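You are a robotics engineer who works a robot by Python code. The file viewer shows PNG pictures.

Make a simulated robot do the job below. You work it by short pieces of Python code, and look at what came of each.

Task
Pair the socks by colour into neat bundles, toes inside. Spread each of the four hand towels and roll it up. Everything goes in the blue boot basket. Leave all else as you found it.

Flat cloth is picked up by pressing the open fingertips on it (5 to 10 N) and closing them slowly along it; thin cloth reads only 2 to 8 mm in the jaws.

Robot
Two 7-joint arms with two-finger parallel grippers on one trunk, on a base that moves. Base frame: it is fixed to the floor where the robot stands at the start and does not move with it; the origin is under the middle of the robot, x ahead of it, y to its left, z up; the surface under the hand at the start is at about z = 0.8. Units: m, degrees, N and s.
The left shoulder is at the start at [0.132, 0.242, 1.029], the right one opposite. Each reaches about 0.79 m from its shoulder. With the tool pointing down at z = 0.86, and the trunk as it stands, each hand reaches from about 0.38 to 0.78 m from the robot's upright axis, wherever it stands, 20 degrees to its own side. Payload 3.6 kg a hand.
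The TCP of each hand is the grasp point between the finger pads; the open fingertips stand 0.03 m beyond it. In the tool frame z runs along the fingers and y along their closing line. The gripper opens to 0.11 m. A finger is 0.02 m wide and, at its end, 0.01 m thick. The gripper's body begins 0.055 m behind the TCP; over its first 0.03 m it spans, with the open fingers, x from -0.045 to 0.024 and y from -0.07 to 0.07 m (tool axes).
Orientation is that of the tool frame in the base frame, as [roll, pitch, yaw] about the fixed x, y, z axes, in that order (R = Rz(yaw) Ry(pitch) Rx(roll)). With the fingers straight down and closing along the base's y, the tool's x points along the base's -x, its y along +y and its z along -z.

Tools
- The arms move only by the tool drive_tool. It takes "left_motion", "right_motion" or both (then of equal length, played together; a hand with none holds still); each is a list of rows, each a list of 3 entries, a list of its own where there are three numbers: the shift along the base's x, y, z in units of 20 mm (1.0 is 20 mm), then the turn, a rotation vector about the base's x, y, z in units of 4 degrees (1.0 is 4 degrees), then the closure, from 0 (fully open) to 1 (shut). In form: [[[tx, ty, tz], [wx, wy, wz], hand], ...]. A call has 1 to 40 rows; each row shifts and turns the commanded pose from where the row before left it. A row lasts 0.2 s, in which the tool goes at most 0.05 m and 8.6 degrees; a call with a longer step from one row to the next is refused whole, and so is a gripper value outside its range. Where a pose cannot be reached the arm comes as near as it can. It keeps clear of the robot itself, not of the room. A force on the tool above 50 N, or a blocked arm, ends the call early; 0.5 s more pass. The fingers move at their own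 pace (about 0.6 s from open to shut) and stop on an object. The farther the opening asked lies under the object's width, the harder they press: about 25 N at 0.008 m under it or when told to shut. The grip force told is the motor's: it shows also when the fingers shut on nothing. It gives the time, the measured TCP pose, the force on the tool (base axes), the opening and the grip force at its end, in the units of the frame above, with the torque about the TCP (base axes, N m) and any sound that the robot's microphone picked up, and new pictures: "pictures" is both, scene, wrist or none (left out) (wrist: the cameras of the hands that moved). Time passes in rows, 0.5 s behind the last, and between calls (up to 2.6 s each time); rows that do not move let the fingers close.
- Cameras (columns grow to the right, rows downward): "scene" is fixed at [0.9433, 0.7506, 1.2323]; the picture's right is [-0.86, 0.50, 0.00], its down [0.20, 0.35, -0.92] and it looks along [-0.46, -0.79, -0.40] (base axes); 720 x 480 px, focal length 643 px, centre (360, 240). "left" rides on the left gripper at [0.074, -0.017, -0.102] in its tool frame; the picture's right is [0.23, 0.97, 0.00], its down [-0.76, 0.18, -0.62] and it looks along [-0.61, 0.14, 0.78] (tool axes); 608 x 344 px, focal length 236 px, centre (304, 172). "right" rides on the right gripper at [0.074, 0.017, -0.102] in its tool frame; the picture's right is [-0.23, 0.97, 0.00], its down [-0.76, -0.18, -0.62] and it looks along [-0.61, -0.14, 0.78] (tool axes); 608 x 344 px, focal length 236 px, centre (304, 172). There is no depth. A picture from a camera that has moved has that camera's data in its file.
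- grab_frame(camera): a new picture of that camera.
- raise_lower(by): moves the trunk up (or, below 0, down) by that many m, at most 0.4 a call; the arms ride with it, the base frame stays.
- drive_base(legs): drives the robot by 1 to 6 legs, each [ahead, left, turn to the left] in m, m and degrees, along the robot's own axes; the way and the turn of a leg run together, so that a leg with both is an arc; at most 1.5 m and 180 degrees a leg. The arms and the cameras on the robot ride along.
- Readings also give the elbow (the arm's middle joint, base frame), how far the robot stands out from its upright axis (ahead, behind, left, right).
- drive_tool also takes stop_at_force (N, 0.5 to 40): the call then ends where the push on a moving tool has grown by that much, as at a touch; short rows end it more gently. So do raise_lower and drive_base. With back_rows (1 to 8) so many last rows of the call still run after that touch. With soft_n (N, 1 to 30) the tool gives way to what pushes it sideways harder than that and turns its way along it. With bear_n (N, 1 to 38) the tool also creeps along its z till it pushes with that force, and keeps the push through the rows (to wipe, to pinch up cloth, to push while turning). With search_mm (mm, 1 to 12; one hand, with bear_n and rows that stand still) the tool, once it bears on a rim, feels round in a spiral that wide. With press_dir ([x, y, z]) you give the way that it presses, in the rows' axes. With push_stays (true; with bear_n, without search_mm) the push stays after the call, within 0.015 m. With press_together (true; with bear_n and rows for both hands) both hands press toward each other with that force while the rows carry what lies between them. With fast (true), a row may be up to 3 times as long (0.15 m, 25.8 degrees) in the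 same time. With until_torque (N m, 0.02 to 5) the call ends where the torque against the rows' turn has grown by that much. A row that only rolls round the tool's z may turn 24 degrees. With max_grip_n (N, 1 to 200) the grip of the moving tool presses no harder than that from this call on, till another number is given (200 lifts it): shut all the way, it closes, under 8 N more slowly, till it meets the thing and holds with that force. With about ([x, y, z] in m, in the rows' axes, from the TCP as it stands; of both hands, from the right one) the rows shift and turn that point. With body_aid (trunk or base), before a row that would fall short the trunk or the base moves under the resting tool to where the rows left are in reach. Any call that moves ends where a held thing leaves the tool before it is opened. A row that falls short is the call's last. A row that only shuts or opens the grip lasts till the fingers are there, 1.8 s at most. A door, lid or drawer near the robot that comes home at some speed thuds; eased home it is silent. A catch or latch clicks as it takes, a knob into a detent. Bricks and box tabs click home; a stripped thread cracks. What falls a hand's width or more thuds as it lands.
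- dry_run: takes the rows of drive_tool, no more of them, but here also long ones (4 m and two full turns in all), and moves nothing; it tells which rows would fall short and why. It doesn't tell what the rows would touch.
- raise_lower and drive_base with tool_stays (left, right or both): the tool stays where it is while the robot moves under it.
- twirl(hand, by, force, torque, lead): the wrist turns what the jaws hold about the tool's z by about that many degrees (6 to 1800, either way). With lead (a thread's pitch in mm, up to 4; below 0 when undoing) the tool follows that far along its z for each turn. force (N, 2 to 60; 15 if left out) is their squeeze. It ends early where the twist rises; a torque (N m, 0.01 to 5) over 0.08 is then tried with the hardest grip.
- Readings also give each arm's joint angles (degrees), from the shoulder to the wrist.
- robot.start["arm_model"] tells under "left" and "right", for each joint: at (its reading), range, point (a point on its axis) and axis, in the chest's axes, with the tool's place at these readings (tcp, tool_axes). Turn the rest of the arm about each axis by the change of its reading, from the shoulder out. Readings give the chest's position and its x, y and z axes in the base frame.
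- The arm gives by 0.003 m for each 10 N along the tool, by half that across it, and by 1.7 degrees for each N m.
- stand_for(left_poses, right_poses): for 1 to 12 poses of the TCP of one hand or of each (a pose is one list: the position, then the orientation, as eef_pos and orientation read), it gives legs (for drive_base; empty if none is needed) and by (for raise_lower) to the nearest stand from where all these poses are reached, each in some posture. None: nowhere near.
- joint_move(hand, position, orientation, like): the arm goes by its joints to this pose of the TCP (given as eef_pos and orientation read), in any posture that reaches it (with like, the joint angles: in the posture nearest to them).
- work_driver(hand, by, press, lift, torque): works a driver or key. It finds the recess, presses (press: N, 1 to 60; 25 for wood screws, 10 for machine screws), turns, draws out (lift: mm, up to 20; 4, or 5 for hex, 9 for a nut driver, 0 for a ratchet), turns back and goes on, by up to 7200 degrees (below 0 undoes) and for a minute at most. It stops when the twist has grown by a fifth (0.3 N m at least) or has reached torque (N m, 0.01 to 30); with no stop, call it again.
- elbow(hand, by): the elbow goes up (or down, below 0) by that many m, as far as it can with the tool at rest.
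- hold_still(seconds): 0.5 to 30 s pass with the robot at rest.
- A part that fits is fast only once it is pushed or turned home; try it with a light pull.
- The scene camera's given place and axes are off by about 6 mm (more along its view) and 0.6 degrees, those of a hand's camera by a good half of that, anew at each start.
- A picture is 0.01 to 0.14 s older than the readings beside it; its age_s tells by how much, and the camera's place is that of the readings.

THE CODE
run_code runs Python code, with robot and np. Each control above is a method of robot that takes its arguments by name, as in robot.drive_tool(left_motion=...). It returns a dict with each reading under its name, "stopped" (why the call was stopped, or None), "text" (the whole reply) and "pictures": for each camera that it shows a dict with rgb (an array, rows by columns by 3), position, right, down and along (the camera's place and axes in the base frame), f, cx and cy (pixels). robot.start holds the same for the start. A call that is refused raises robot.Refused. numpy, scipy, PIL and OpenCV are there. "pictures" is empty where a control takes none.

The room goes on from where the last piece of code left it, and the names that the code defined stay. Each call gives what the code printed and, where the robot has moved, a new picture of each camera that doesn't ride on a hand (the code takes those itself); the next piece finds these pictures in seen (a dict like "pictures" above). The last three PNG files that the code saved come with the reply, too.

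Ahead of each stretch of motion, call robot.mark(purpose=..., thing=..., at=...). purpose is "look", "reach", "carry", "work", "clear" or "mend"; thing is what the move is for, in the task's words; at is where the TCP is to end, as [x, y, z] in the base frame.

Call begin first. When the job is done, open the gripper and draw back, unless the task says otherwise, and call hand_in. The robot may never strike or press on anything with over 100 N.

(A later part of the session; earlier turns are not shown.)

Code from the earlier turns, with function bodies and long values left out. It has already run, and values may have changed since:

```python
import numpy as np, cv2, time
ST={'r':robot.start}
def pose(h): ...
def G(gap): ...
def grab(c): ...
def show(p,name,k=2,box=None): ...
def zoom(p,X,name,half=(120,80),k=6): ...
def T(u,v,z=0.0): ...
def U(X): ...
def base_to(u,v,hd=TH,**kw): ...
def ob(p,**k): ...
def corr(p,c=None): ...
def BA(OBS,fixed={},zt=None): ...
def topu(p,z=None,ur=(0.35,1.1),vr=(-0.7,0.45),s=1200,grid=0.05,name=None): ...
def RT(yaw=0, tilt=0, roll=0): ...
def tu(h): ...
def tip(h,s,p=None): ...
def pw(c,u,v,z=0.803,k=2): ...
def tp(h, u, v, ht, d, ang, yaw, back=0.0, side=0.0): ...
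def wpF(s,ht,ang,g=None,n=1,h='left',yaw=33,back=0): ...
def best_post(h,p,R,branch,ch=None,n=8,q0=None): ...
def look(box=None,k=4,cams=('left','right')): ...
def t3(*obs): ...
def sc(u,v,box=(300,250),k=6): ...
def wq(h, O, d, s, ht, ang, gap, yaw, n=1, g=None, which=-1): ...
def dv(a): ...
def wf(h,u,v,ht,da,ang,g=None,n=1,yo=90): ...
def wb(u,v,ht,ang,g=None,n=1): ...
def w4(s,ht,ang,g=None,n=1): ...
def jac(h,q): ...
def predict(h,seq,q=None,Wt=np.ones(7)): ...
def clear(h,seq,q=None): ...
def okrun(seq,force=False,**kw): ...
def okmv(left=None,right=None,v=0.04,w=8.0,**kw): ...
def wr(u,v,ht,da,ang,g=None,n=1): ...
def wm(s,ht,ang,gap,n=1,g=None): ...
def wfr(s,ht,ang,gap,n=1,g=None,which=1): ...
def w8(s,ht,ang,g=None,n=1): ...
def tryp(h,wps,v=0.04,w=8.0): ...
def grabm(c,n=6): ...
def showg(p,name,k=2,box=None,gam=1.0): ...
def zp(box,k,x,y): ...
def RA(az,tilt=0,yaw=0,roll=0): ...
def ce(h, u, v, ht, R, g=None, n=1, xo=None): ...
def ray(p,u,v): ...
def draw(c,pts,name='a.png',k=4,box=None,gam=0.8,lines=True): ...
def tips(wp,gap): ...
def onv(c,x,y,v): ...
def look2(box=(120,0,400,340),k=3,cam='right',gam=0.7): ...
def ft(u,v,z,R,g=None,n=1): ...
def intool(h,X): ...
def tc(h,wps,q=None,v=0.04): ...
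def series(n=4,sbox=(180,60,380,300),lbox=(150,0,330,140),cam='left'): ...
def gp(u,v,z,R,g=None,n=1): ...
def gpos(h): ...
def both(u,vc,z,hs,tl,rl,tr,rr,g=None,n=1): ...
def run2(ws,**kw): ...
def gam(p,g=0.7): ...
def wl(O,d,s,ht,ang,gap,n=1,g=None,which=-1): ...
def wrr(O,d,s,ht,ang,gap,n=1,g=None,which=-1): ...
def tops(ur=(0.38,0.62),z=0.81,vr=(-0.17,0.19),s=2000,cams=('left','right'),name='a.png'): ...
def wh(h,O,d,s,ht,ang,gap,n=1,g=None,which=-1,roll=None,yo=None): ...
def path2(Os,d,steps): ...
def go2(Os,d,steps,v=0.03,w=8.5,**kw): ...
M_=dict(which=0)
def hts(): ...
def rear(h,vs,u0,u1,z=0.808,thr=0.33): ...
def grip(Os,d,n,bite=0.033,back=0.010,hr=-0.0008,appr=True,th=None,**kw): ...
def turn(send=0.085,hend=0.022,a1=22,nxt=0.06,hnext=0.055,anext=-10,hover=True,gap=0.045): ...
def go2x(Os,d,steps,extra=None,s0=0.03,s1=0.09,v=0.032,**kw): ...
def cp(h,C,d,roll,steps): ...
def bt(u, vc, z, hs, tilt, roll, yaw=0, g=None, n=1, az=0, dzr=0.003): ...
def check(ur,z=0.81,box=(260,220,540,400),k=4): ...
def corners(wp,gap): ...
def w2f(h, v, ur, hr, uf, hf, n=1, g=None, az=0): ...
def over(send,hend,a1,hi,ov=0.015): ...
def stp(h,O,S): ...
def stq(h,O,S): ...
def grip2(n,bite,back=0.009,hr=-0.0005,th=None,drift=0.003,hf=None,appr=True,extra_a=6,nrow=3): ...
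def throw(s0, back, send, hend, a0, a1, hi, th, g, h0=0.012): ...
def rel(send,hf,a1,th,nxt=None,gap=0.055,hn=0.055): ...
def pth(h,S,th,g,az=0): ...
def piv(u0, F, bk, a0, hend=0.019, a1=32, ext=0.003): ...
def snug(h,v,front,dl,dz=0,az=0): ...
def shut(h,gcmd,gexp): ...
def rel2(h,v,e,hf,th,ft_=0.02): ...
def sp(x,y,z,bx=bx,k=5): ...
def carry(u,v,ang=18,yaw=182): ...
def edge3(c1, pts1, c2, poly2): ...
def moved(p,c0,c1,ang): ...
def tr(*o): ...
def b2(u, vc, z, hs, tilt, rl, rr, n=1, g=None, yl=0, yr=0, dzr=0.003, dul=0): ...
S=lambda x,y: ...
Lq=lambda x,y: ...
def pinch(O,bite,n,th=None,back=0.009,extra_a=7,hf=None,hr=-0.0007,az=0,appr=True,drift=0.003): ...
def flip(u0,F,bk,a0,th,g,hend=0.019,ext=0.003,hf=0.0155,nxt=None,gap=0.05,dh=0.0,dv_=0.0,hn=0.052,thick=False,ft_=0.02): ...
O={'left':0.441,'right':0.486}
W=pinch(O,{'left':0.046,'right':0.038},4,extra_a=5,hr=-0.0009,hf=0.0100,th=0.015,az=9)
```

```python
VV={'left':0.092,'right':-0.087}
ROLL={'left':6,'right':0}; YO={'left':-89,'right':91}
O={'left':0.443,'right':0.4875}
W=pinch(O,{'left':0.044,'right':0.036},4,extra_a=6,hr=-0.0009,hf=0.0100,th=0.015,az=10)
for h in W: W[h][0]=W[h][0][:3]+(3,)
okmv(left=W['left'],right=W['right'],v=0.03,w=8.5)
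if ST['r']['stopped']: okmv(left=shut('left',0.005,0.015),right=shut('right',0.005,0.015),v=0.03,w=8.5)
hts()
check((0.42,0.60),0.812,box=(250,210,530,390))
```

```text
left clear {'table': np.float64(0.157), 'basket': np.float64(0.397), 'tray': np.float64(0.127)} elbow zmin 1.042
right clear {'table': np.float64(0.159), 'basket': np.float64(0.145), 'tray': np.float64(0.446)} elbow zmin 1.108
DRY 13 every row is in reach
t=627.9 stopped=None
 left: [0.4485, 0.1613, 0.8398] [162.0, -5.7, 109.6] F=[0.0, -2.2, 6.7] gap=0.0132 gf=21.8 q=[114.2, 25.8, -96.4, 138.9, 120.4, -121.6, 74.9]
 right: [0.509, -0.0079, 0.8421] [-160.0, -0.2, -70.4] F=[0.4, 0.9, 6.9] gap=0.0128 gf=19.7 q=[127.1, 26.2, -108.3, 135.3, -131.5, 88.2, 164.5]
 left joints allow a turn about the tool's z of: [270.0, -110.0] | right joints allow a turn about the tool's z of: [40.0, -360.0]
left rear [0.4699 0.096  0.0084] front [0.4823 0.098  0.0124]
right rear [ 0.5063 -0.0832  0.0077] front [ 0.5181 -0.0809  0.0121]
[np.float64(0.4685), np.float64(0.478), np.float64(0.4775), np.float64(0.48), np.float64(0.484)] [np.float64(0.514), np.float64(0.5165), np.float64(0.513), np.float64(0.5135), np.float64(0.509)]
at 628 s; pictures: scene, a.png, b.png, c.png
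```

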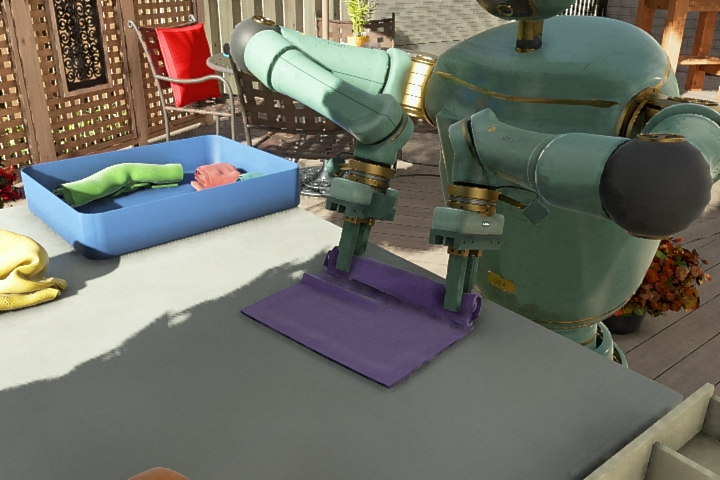

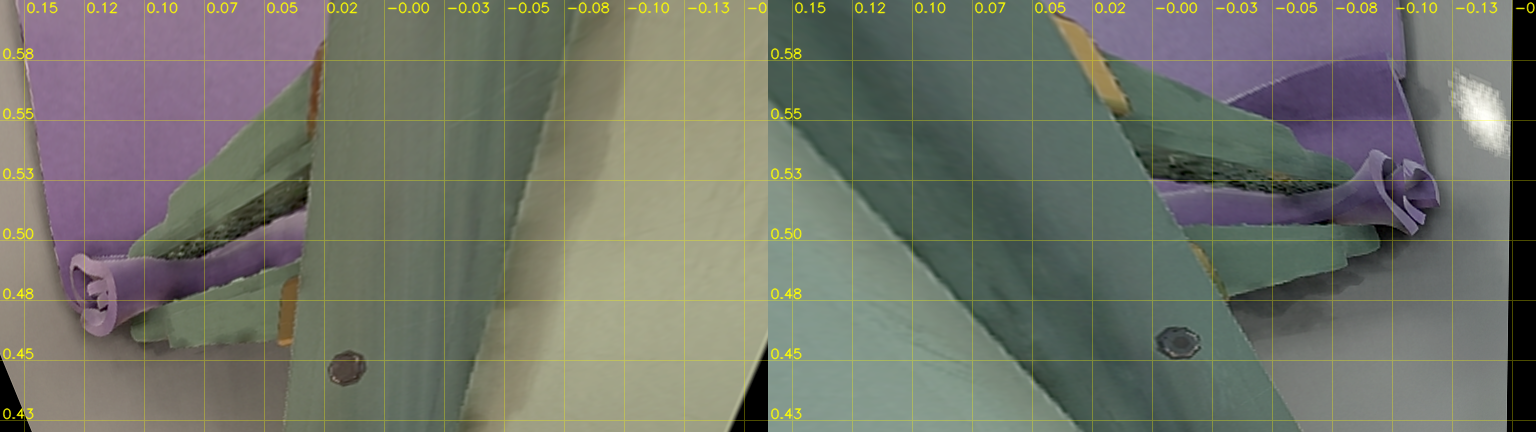

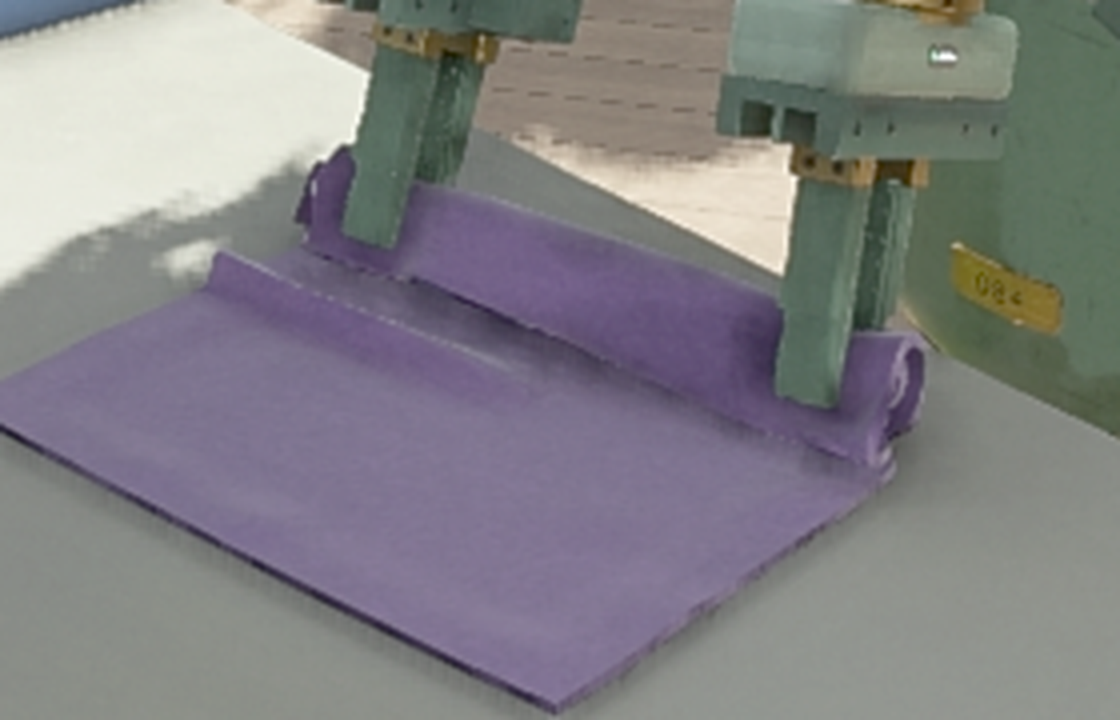

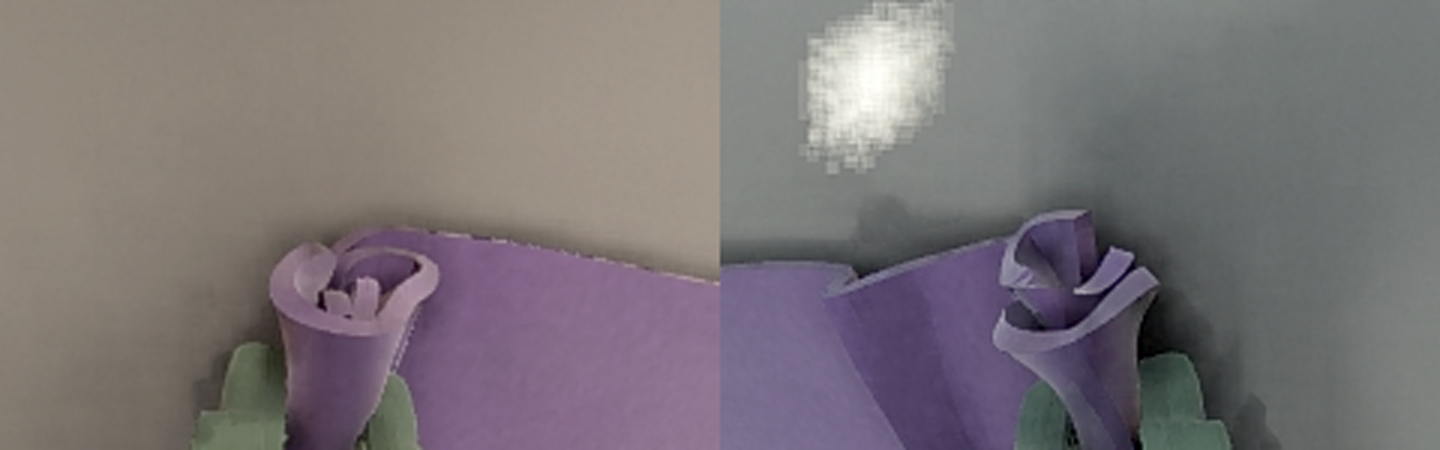

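```python
def piv2(h,u0,v0,bk,v1,a0,st,th,g,yo0,yo1,r0,r1,adv=0.021,hend=0.019):
    D=32-a0; b=u0-bk
    S=[(u0-0.4*bk,0.018,a0+0.2*D,0.3,2),(u0-0.85*bk,st+0.010,a0+0.55*D,0.7,2),(b+0.003,st+0.013,a0+0.9*D,1,2),(b+0.007,st+0.006,32,1,1),(b+0.007+0.55*(adv-0.007),0.5*(st+0.006+hend),32,1,1),(b+adv,hend,32,1,2)]
    return [wh(h,(0,v0+(v1-v0)*t),dv(0),u,ht,a,th,n,g,0,roll=r0+(r1-r0)*t,yo=yo0+(yo1-yo0)*t) for u,ht,a,t,n in S]
Wl=piv2('left',0.476,0.097,0.006,0.104,-18,0.02,0.013,G(0.005),-79,-85,4,0)
Wr=piv2('right',0.512,-0.082,0.036,-0.079,-20,0.02,0.013,G(0.005),101,96,0,0)
okmv(left=Wl,right=Wr,v=0.03,w=8.5)
hts()
check((0.42,0.60),0.812,box=(250,210,530,390))
```

```text
left clear {'table': np.float64(0.147), 'basket': np.float64(0.412), 'tray': np.float64(0.089)} elbow zmin 1.008
right clear {'table': np.float64(0.15), 'basket': np.float64(0.129), 'tray': np.float64(0.428)} elbow zmin 1.069
DRY 12 every row is in reach
t=630.6 stopped=None
 left: [0.4857, 0.1784, 0.8439] [-147.8, -2.9, 103.0] F=[-1.0, -0.9, 2.2] gap=0.0126 gf=20.1 q=[104.6, 31.5, -88.9, 102.3, 160.6, -124.1, 32.2]
 right: [0.5197, -0.0011, 0.8467] [147.9, 2.7, -76.2] F=[-2.3, 1.6, 0.4] gap=0.0115 gf=16.6 q=[117.9, 20.3, -105.6, 95.1, -86.1, 107.5, 118.1]
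 left joints allow a turn about the tool's z of: [210.0, -160.0] | right joints allow a turn about the tool's z of: [50.0, -290.0]
left rear [0.4856 0.1032 0.0209] front [0.4962 0.1044 0.0142]
right rear [ 0.4929 -0.0796  0.0204] front [ 0.5025 -0.0785  0.0143]
[np.float64(0.481), np.float64(0.483), np.float64(0.486), np.float64(0.543), np.float64(0.552)] [np.float64(0.4885), np.float64(0.475), np.float64(0.51), np.float64(0.474), np.float64(0.488)]
at 631 s; pictures: scene, a.png, b.png, c.png
```

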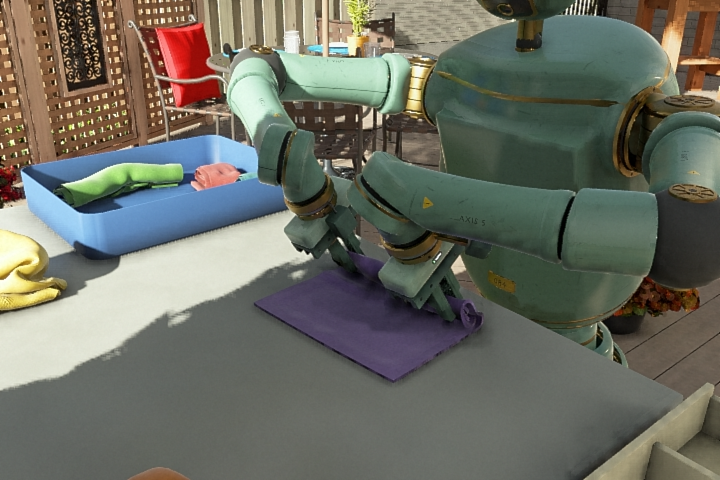

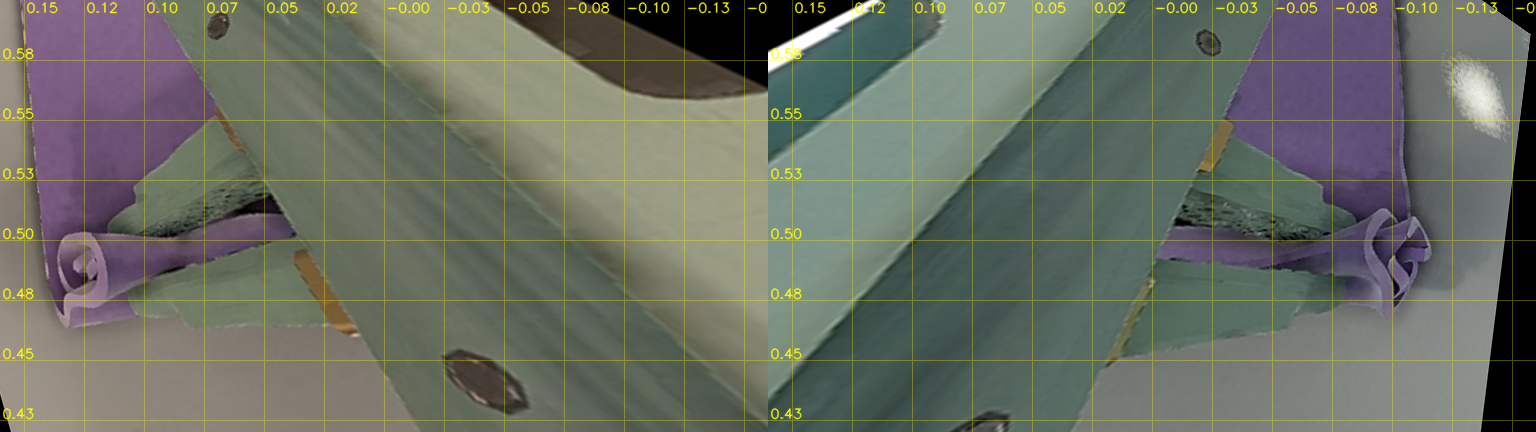

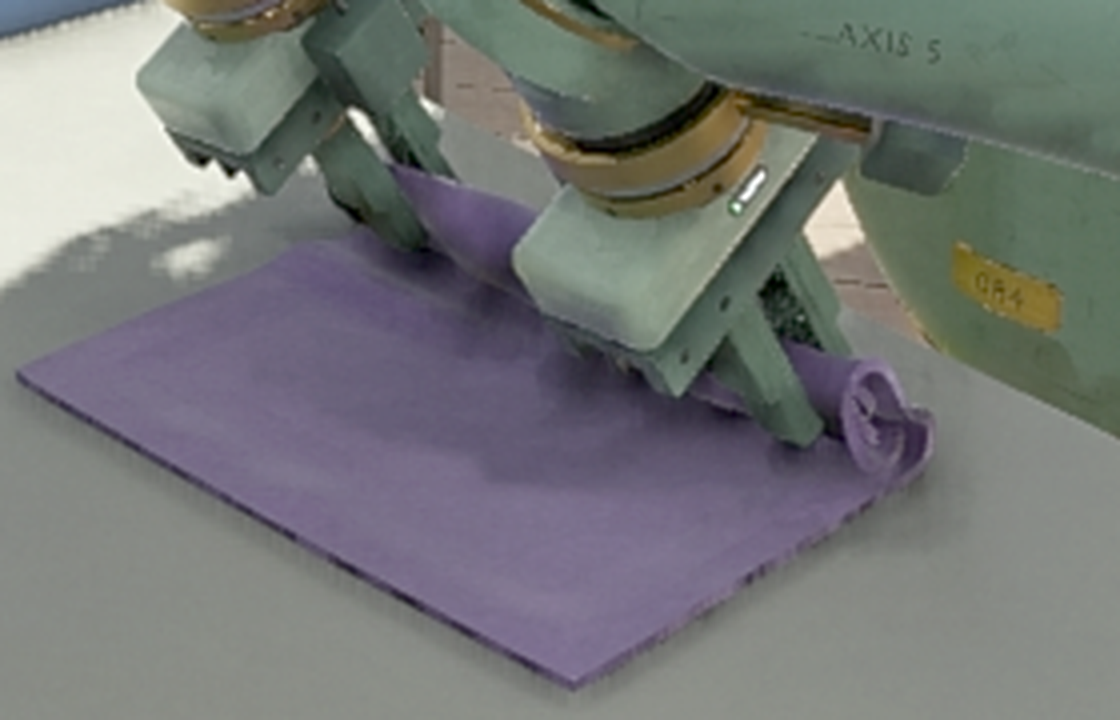

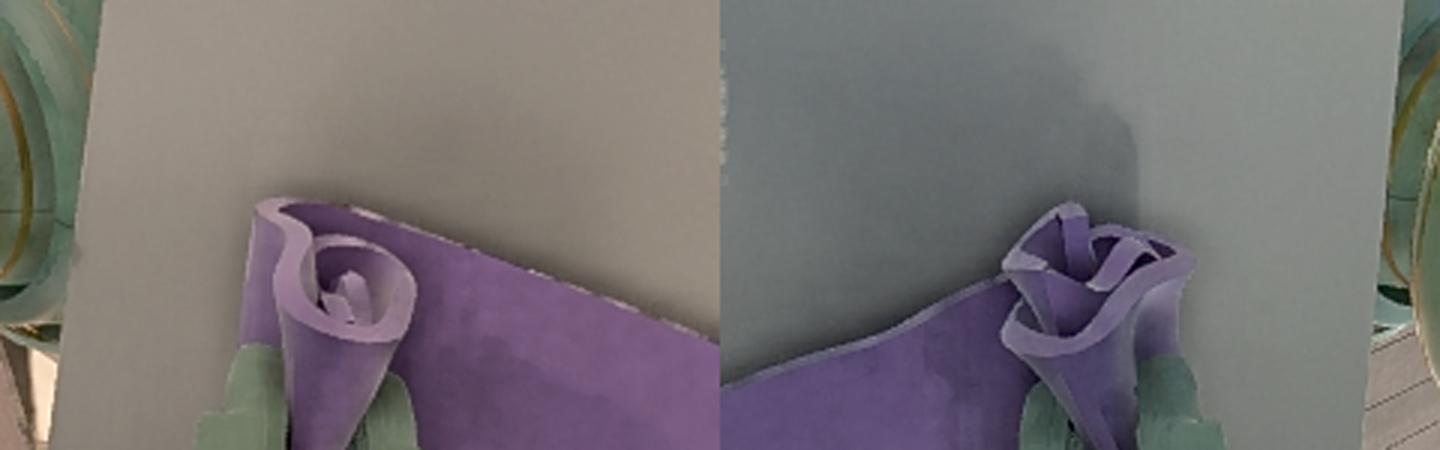

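```python
ROLL={'left':0,'right':0}; YO={'left':-85,'right':96}
E={'left':(0.491,0.104),'right':(0.4975,-0.079)}
W={h:[w2f(h,v,e-0.003,0.026,e+0.024,0.0085,2),w2f(h,v+0.001,e+0.008,0.0295,e+0.046,0.010,2),w2f(h,v+0.002,e+0.022,0.029,e+0.066,0.012,2)] for h,(e,v) in E.items()}
okmv(left=W['left'],right=W['right'],v=0.03,w=8.5)
hts()
check((0.44,0.62),0.814,box=(250,210,530,390))
```

```text
left clear {'table': np.float64(0.149), 'basket': np.float64(0.433), 'tray': np.float64(0.09)} elbow zmin 1.009
right clear {'table': np.float64(0.154), 'basket': np.float64(0.13), 'tray': np.float64(0.428)} elbow zmin 1.072
DRY 6 every row is in reach
t=632.3 stopped=None
 left: [0.5232, 0.1871, 0.8514] [-162.2, -1.4, 103.4] F=[-0.5, -0.1, 0.0] gap=0.0468 gf=0.3 q=[104.8, 32.3, -84.1, 104.0, 148.3, -124.0, 32.2]
 right: [0.5564, 0.0062, 0.854] [161.8, 1.9, -75.6] F=[-1.4, 0.5, -0.6] gap=0.0466 gf=0.2 q=[121.6, 20.8, -105.1, 96.5, -92.9, 101.7, 122.3]
 left joints allow a turn about the tool's z of: [230.0, -180.0] | right joints allow a turn about the tool's z of: [50.0, -290.0]
left rear [0.5139 0.1046 0.029 ] front [0.5583 0.1087 0.0147]
right rear [ 0.5197 -0.0796  0.0288] front [ 0.5637 -0.0746  0.0142]
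[np.float64(0.495), np.float64(0.5135), np.float64(0.51), np.float64(0.51), np.float64(0.51)] [None, np.float64(0.518), np.float64(0.496), np.float64(0.4925), np.float64(0.509)]
at 632 s; pictures: scene, a.png, b.png, c.png
```

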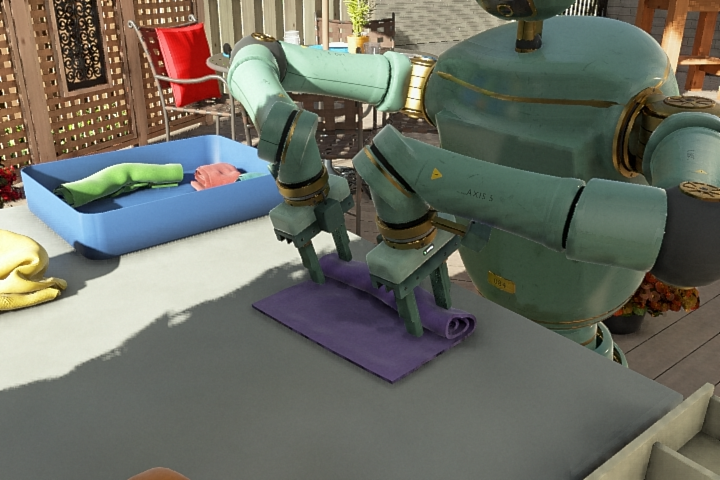

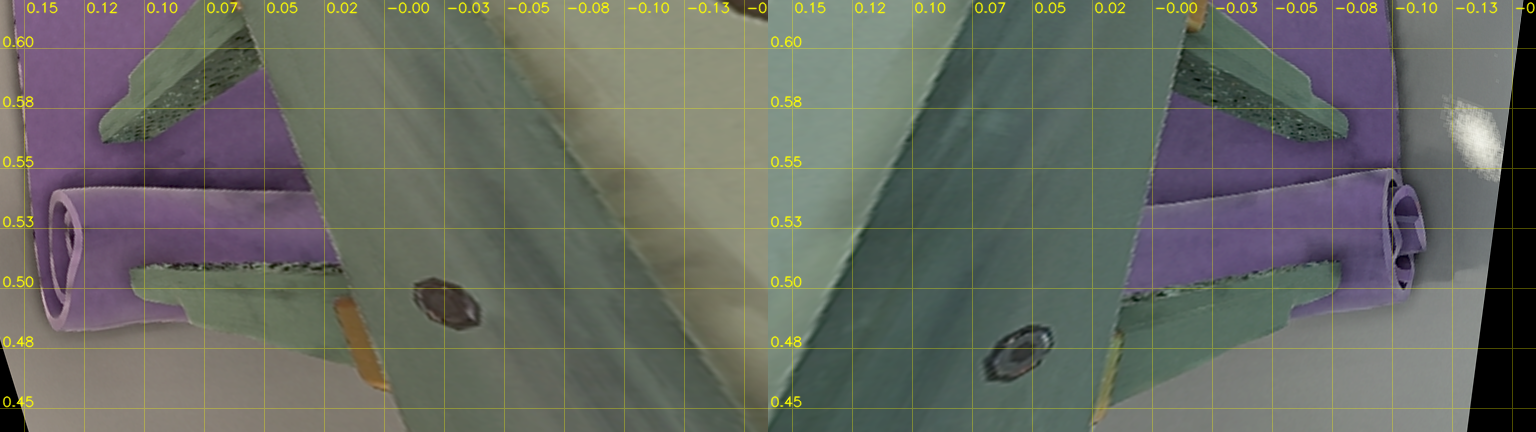

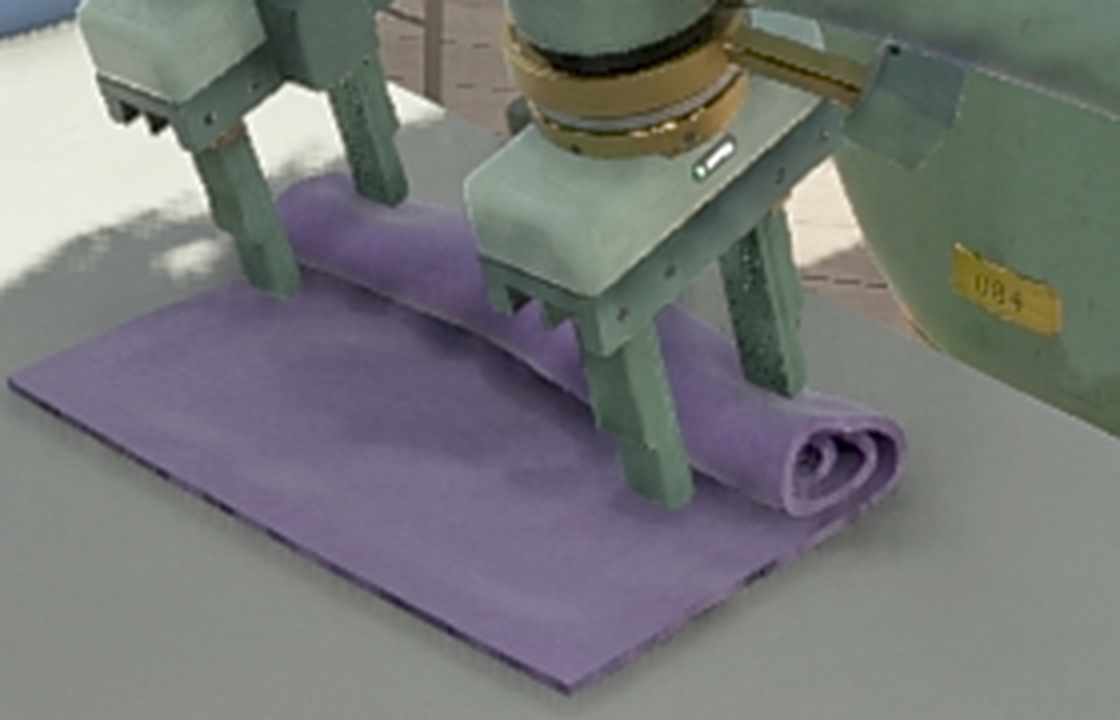

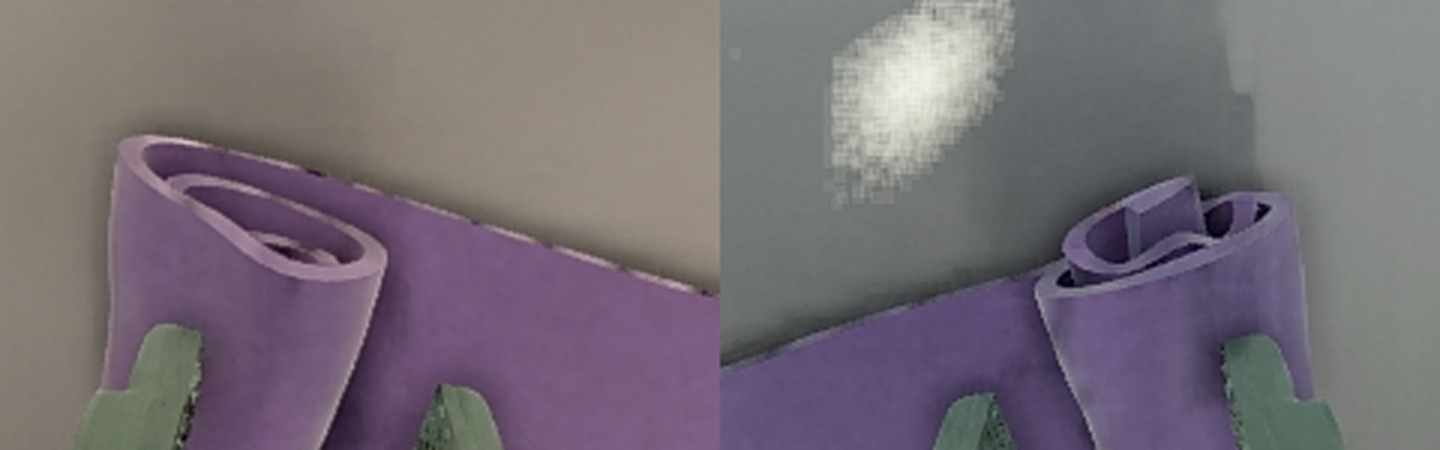

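```python
W={h:[w2f(h,v+0.002,e+0.026,0.044,e+0.074,0.036,1)]+path2({h:(0,v+0.004)},dv(0),[(e+0.024,0.056,-12,0.05,3,M_)])[h] for h,(e,v) in E.items()}
okmv(left=W['left'],right=W['right'],v=0.03,w=8.5)
check((0.44,0.62),0.815,box=(250,210,530,390))
```

```text
left clear {'table': np.float64(0.157), 'basket': np.float64(0.447), 'tray': np.float64(0.097)} elbow zmin 1.017
right clear {'table': np.float64(0.189), 'basket': np.float64(0.143), 'tray': np.float64(0.439)} elbow zmin 1.097
DRY 5 every row is in reach
t=633.8 stopped=None
 left: [0.4864, 0.1821, 0.8859] [168.1, 1.3, 103.1] F=[0.4, 0.0, -0.3] gap=0.0498 gf=0.0 q=[109.9, 37.4, -80.8, 133.2, 126.7, -120.4, 51.0]
 right: [0.5211, 0.0026, 0.889] [-168.1, -0.9, -75.6] F=[0.1, -0.1, 0.2] gap=0.0496 gf=0.0 q=[132.7, 24.6, -103.3, 125.3, -112.8, 91.4, 155.5]
 left joints allow a turn about the tool's z of: [250.0, -160.0] | right joints allow a turn about the tool's z of: [50.0, -330.0]
[np.float64(0.493), np.float64(0.493), np.float64(0.501), np.float64(0.501), np.float64(0.5025)] [np.float64(0.516), np.float64(0.4975), np.float64(0.4965), np.float64(0.4955), np.float64(0.4945)]
at 634 s; pictures: scene, a.png, b.png, c.png
```

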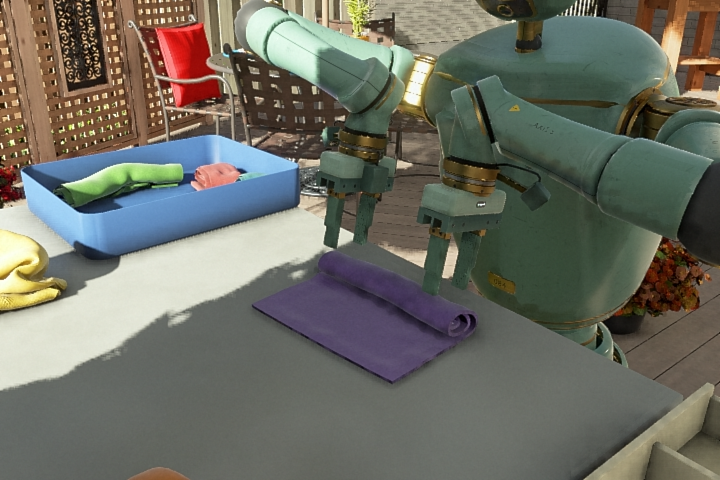

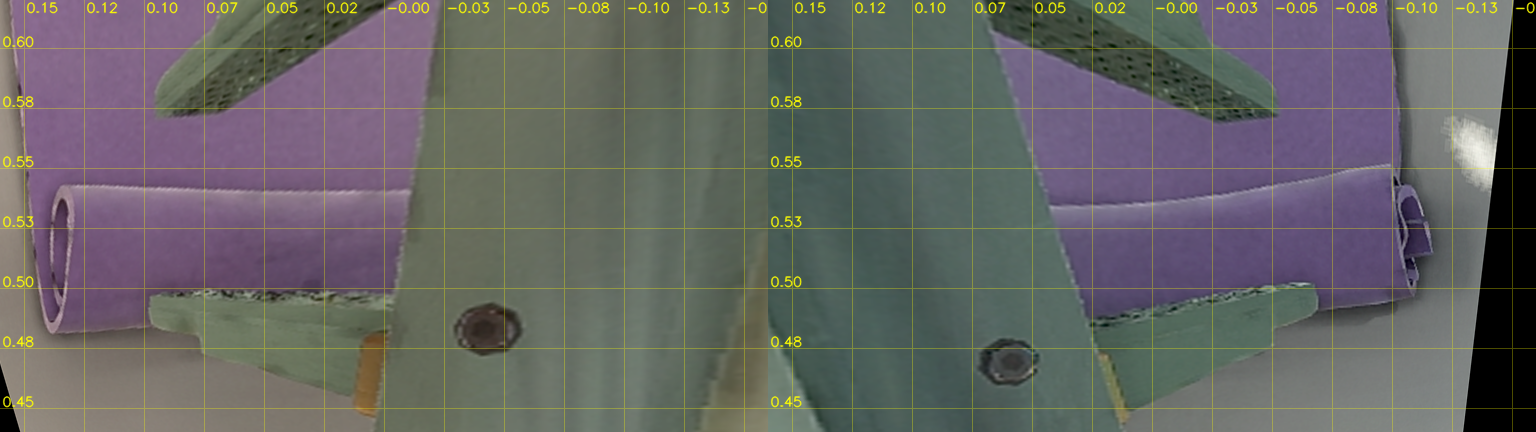

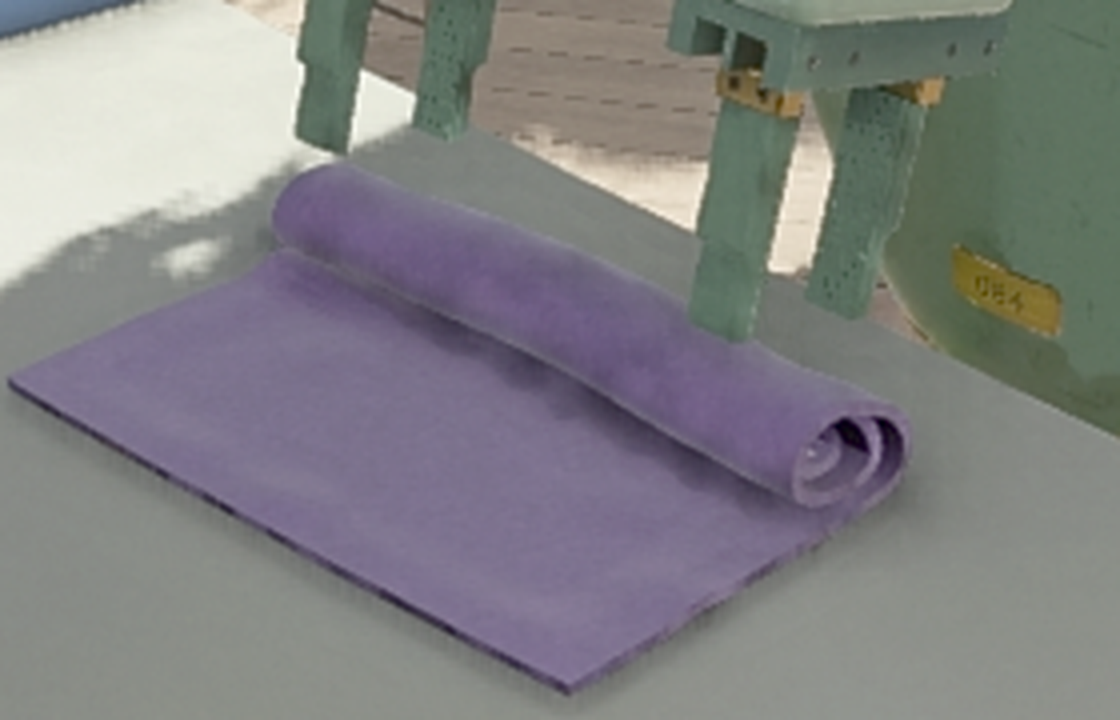

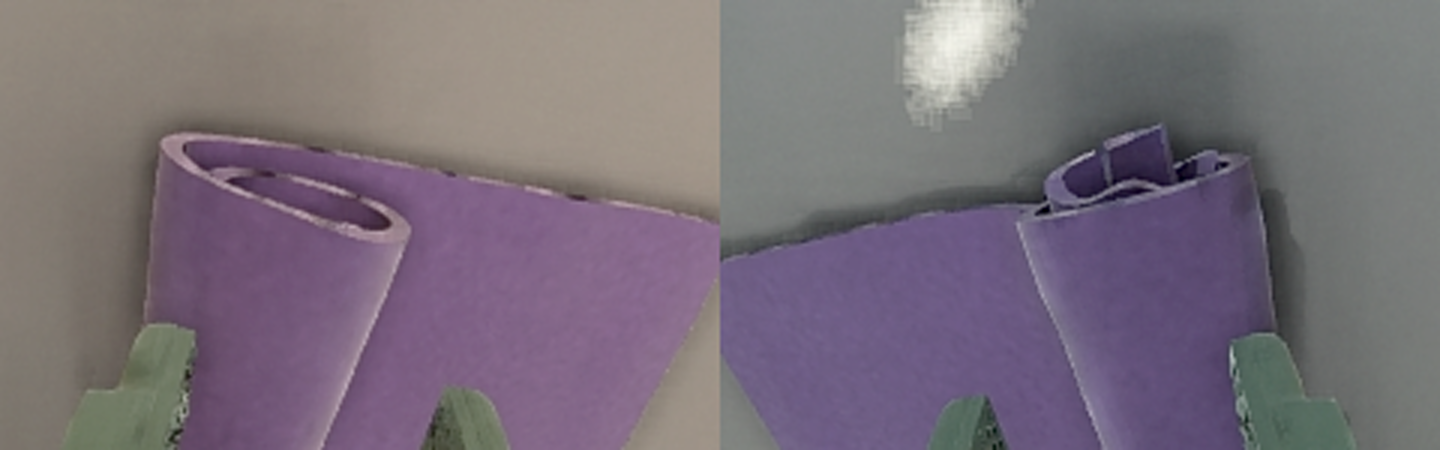

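```python
def midu():
    o={}
    for h in ('left','right'):
        p,R=pose(h)[:2]; X=U(p+R.apply([0,0,0.03])); z=U(R.apply([0,0,1])); o[h]=(X[0],X[1],-np.degrees(np.arctan2(z[0],-z[2])),ST['r'][h+'_finger_gap'])
    return o
def turn(bk,H=0.029,st=0.02,adv=0.019,hend=0.0195,dv_=0.002,ft_=0.022,lift=True,gcmd=None):
    M=midu(); W={}
    for h,(u0,v0,a0,th) in M.items():
        b=bk[h] if isinstance(bk,dict) else bk
        W[h]=piv2(h,u0,v0,b,v0+dv_,a0,st,th,G(gcmd or max(th-0.009,0.002)),YO[h],YO[h],ROLL[h],0 if h=='left' else ROLL[h],adv,hend)
        e=u0-b+adv; v=v0+dv_; r0=ROLL[h]; ROLL[h]=0; d=th-0.012
        W[h]+=[w2f(h,v,e-0.003-0.4*d,H-0.003,e+0.024+0.6*d+max(0,H-0.029)*1.2,0.0085,2),w2f(h,v+0.001,e+0.008,H+0.0005,e+0.046+d,0.010,2),w2f(h,v+0.002,e+ft_,H,e+ft_+0.044+d,0.012,2)]
        if lift: W[h]+=[w2f(h,v+0.002,e+ft_+0.004,H+0.015,e+ft_+0.052,H+0.007,1)]+path2({h:(0,v+0.003)},dv(0),[(e+0.024,H+0.028,-12,0.052,3,M_)])[h]
    okmv(left=W['left'],right=W['right'],v=0.03,w=8.5)
def dopinch(O,bite,n,th,hf,extra_a=6,az=0,n0=1):
    W=pinch(O,bite,n,extra_a=extra_a,hr=-0.0009,hf=hf,th=th,az=az)
    for h in W: W[h][0]=W[h][0][:3]+(n0,)
    okmv(left=W['left'],right=W['right'],v=0.03,w=8.5)
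    if ST['r']['stopped']: okmv(left=shut('left',max(th-0.011,0.001),th),right=shut('right',max(th-0.011,0.001),th),v=0.03,w=8.5)
    hts(); return [ST['r'][h+'_finger_gap'] for h in ('left','right')]
VV={'left':0.101,'right':-0.069}; ROLL={'left':1,'right':0}; YO={'left':-86,'right':96}
gs=dopinch({'left':0.4845,'right':0.492},{'left':0.044,'right':0.041},5,0.017,0.0130)
check((0.44,0.62),0.815,box=(250,210,530,390))
```

```text
left clear {'table': np.float64(0.141), 'basket': np.float64(0.428), 'tray': np.float64(0.081)} elbow zmin 1.001
right clear {'table': np.float64(0.158), 'basket': np.float64(0.153), 'tray': np.float64(0.421)} elbow zmin 1.118
DRY 12 every row is in reach
t=637.0 stopped=None
 left: [0.4848, 0.1752, 0.8402] [158.7, 0.5, 102.5] F=[0.1, -1.7, 2.2] gap=0.0153 gf=19.3 q=[104.3, 35.0, -87.8, 138.9, 108.8, -121.7, 58.1]
 right: [0.514, 0.0081, 0.8446] [-158.0, -2.4, -75.6] F=[-0.8, 0.9, 5.5] gap=0.0145 gf=17.6 q=[128.7, 19.9, -108.8, 131.9, -132.0, 91.8, 170.1]
 left joints allow a turn about the tool's z of: [250.0, -120.0] | right joints allow a turn about the tool's z of: [30.0, -360.0]
left rear [0.5093 0.1007 0.0085] front [0.5235 0.1017 0.014 ]
right rear [ 0.5141 -0.0697  0.0101] front [ 0.5274 -0.0681  0.0155]
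[np.float64(0.512), np.float64(0.515), np.float64(0.5205), np.float64(0.519), np.float64(0.521)] [None, np.float64(0.5265), np.float64(0.53), np.float64(0.5175), np.float64(0.521)]
at 637 s; pictures: scene, a.png, b.png, c.png
```

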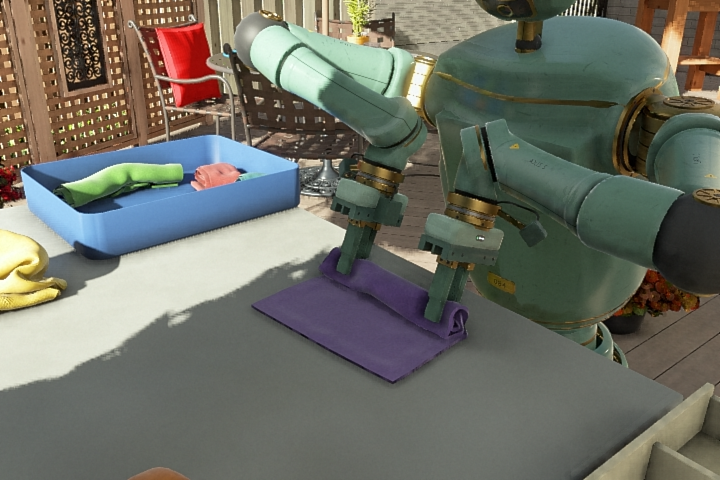

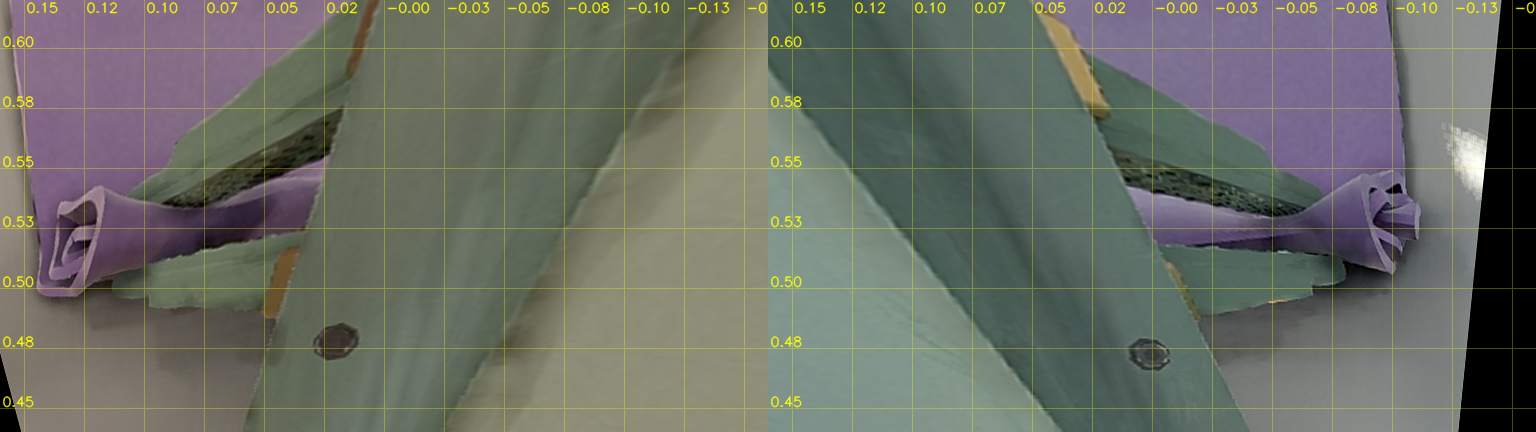

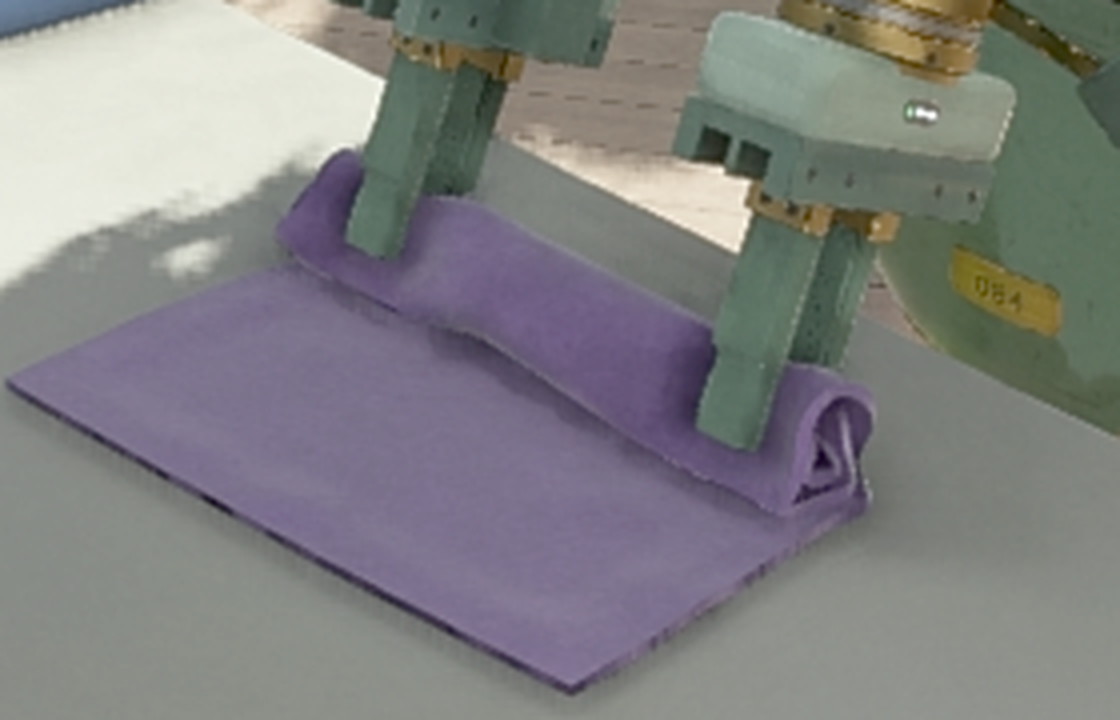

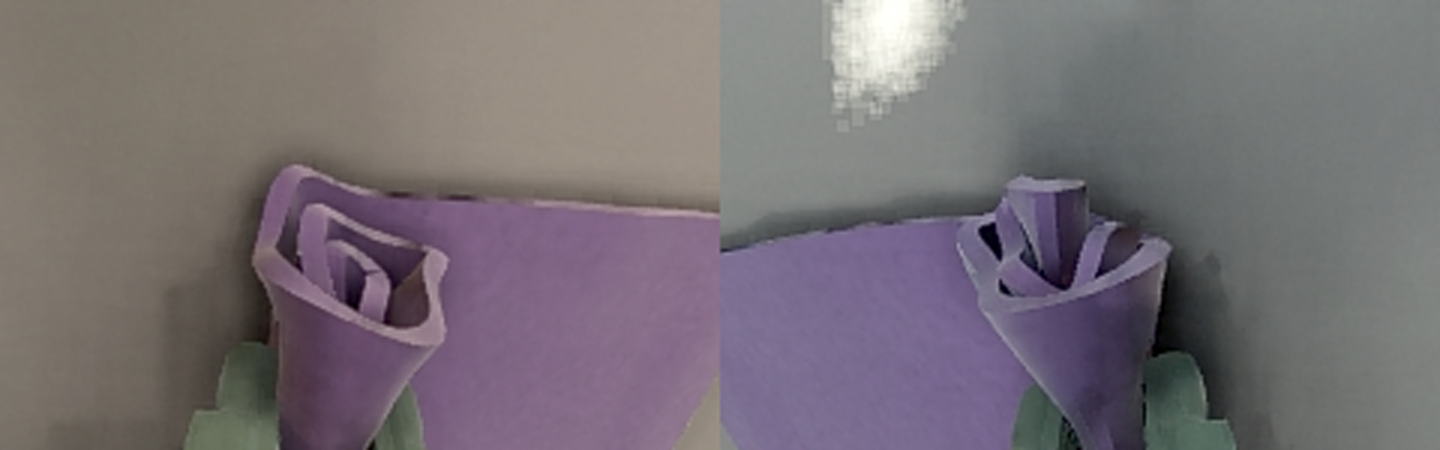

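```python
turn({'left':0.032,'right':0.032},H=0.031,st=0.023,adv=0.021,hend=0.021,dv_=0.001)
check((0.44,0.62),0.816,box=(250,210,530,390))
```

```text
left clear {'table': np.float64(0.149), 'basket': np.float64(0.431), 'tray': np.float64(0.09)} elbow zmin 1.01
right clear {'table': np.float64(0.152), 'basket': np.float64(0.132), 'tray': np.float64(0.418)} elbow zmin 1.07
DRY 23 every row is in reach
t=642.0 stopped=None
 left: [0.5024, 0.1828, 0.888] [167.8, 0.8, 102.5] F=[-0.1, -0.1, -0.3] gap=0.0506 gf=0.1 q=[109.7, 36.8, -80.8, 130.0, 126.0, -120.8, 47.8]
 right: [0.532, 0.0148, 0.8901] [-168.1, -1.0, -75.8] F=[0.0, -0.4, -0.2] gap=0.051 gf=0.0 q=[131.4, 22.7, -102.6, 121.5, -113.3, 92.5, 153.6]
 left joints allow a turn about the tool's z of: [250.0, -170.0] | right joints allow a turn about the tool's z of: [20.0, -330.0]
[np.float64(0.516), np.float64(0.5165), np.float64(0.5165), np.float64(0.5175), np.float64(0.518)] [np.float64(0.547), np.float64(0.5345), np.float64(0.518), np.float64(0.5175), np.float64(0.5165)]
at 642 s; pictures: scene, a.png, b.png, c.png
```

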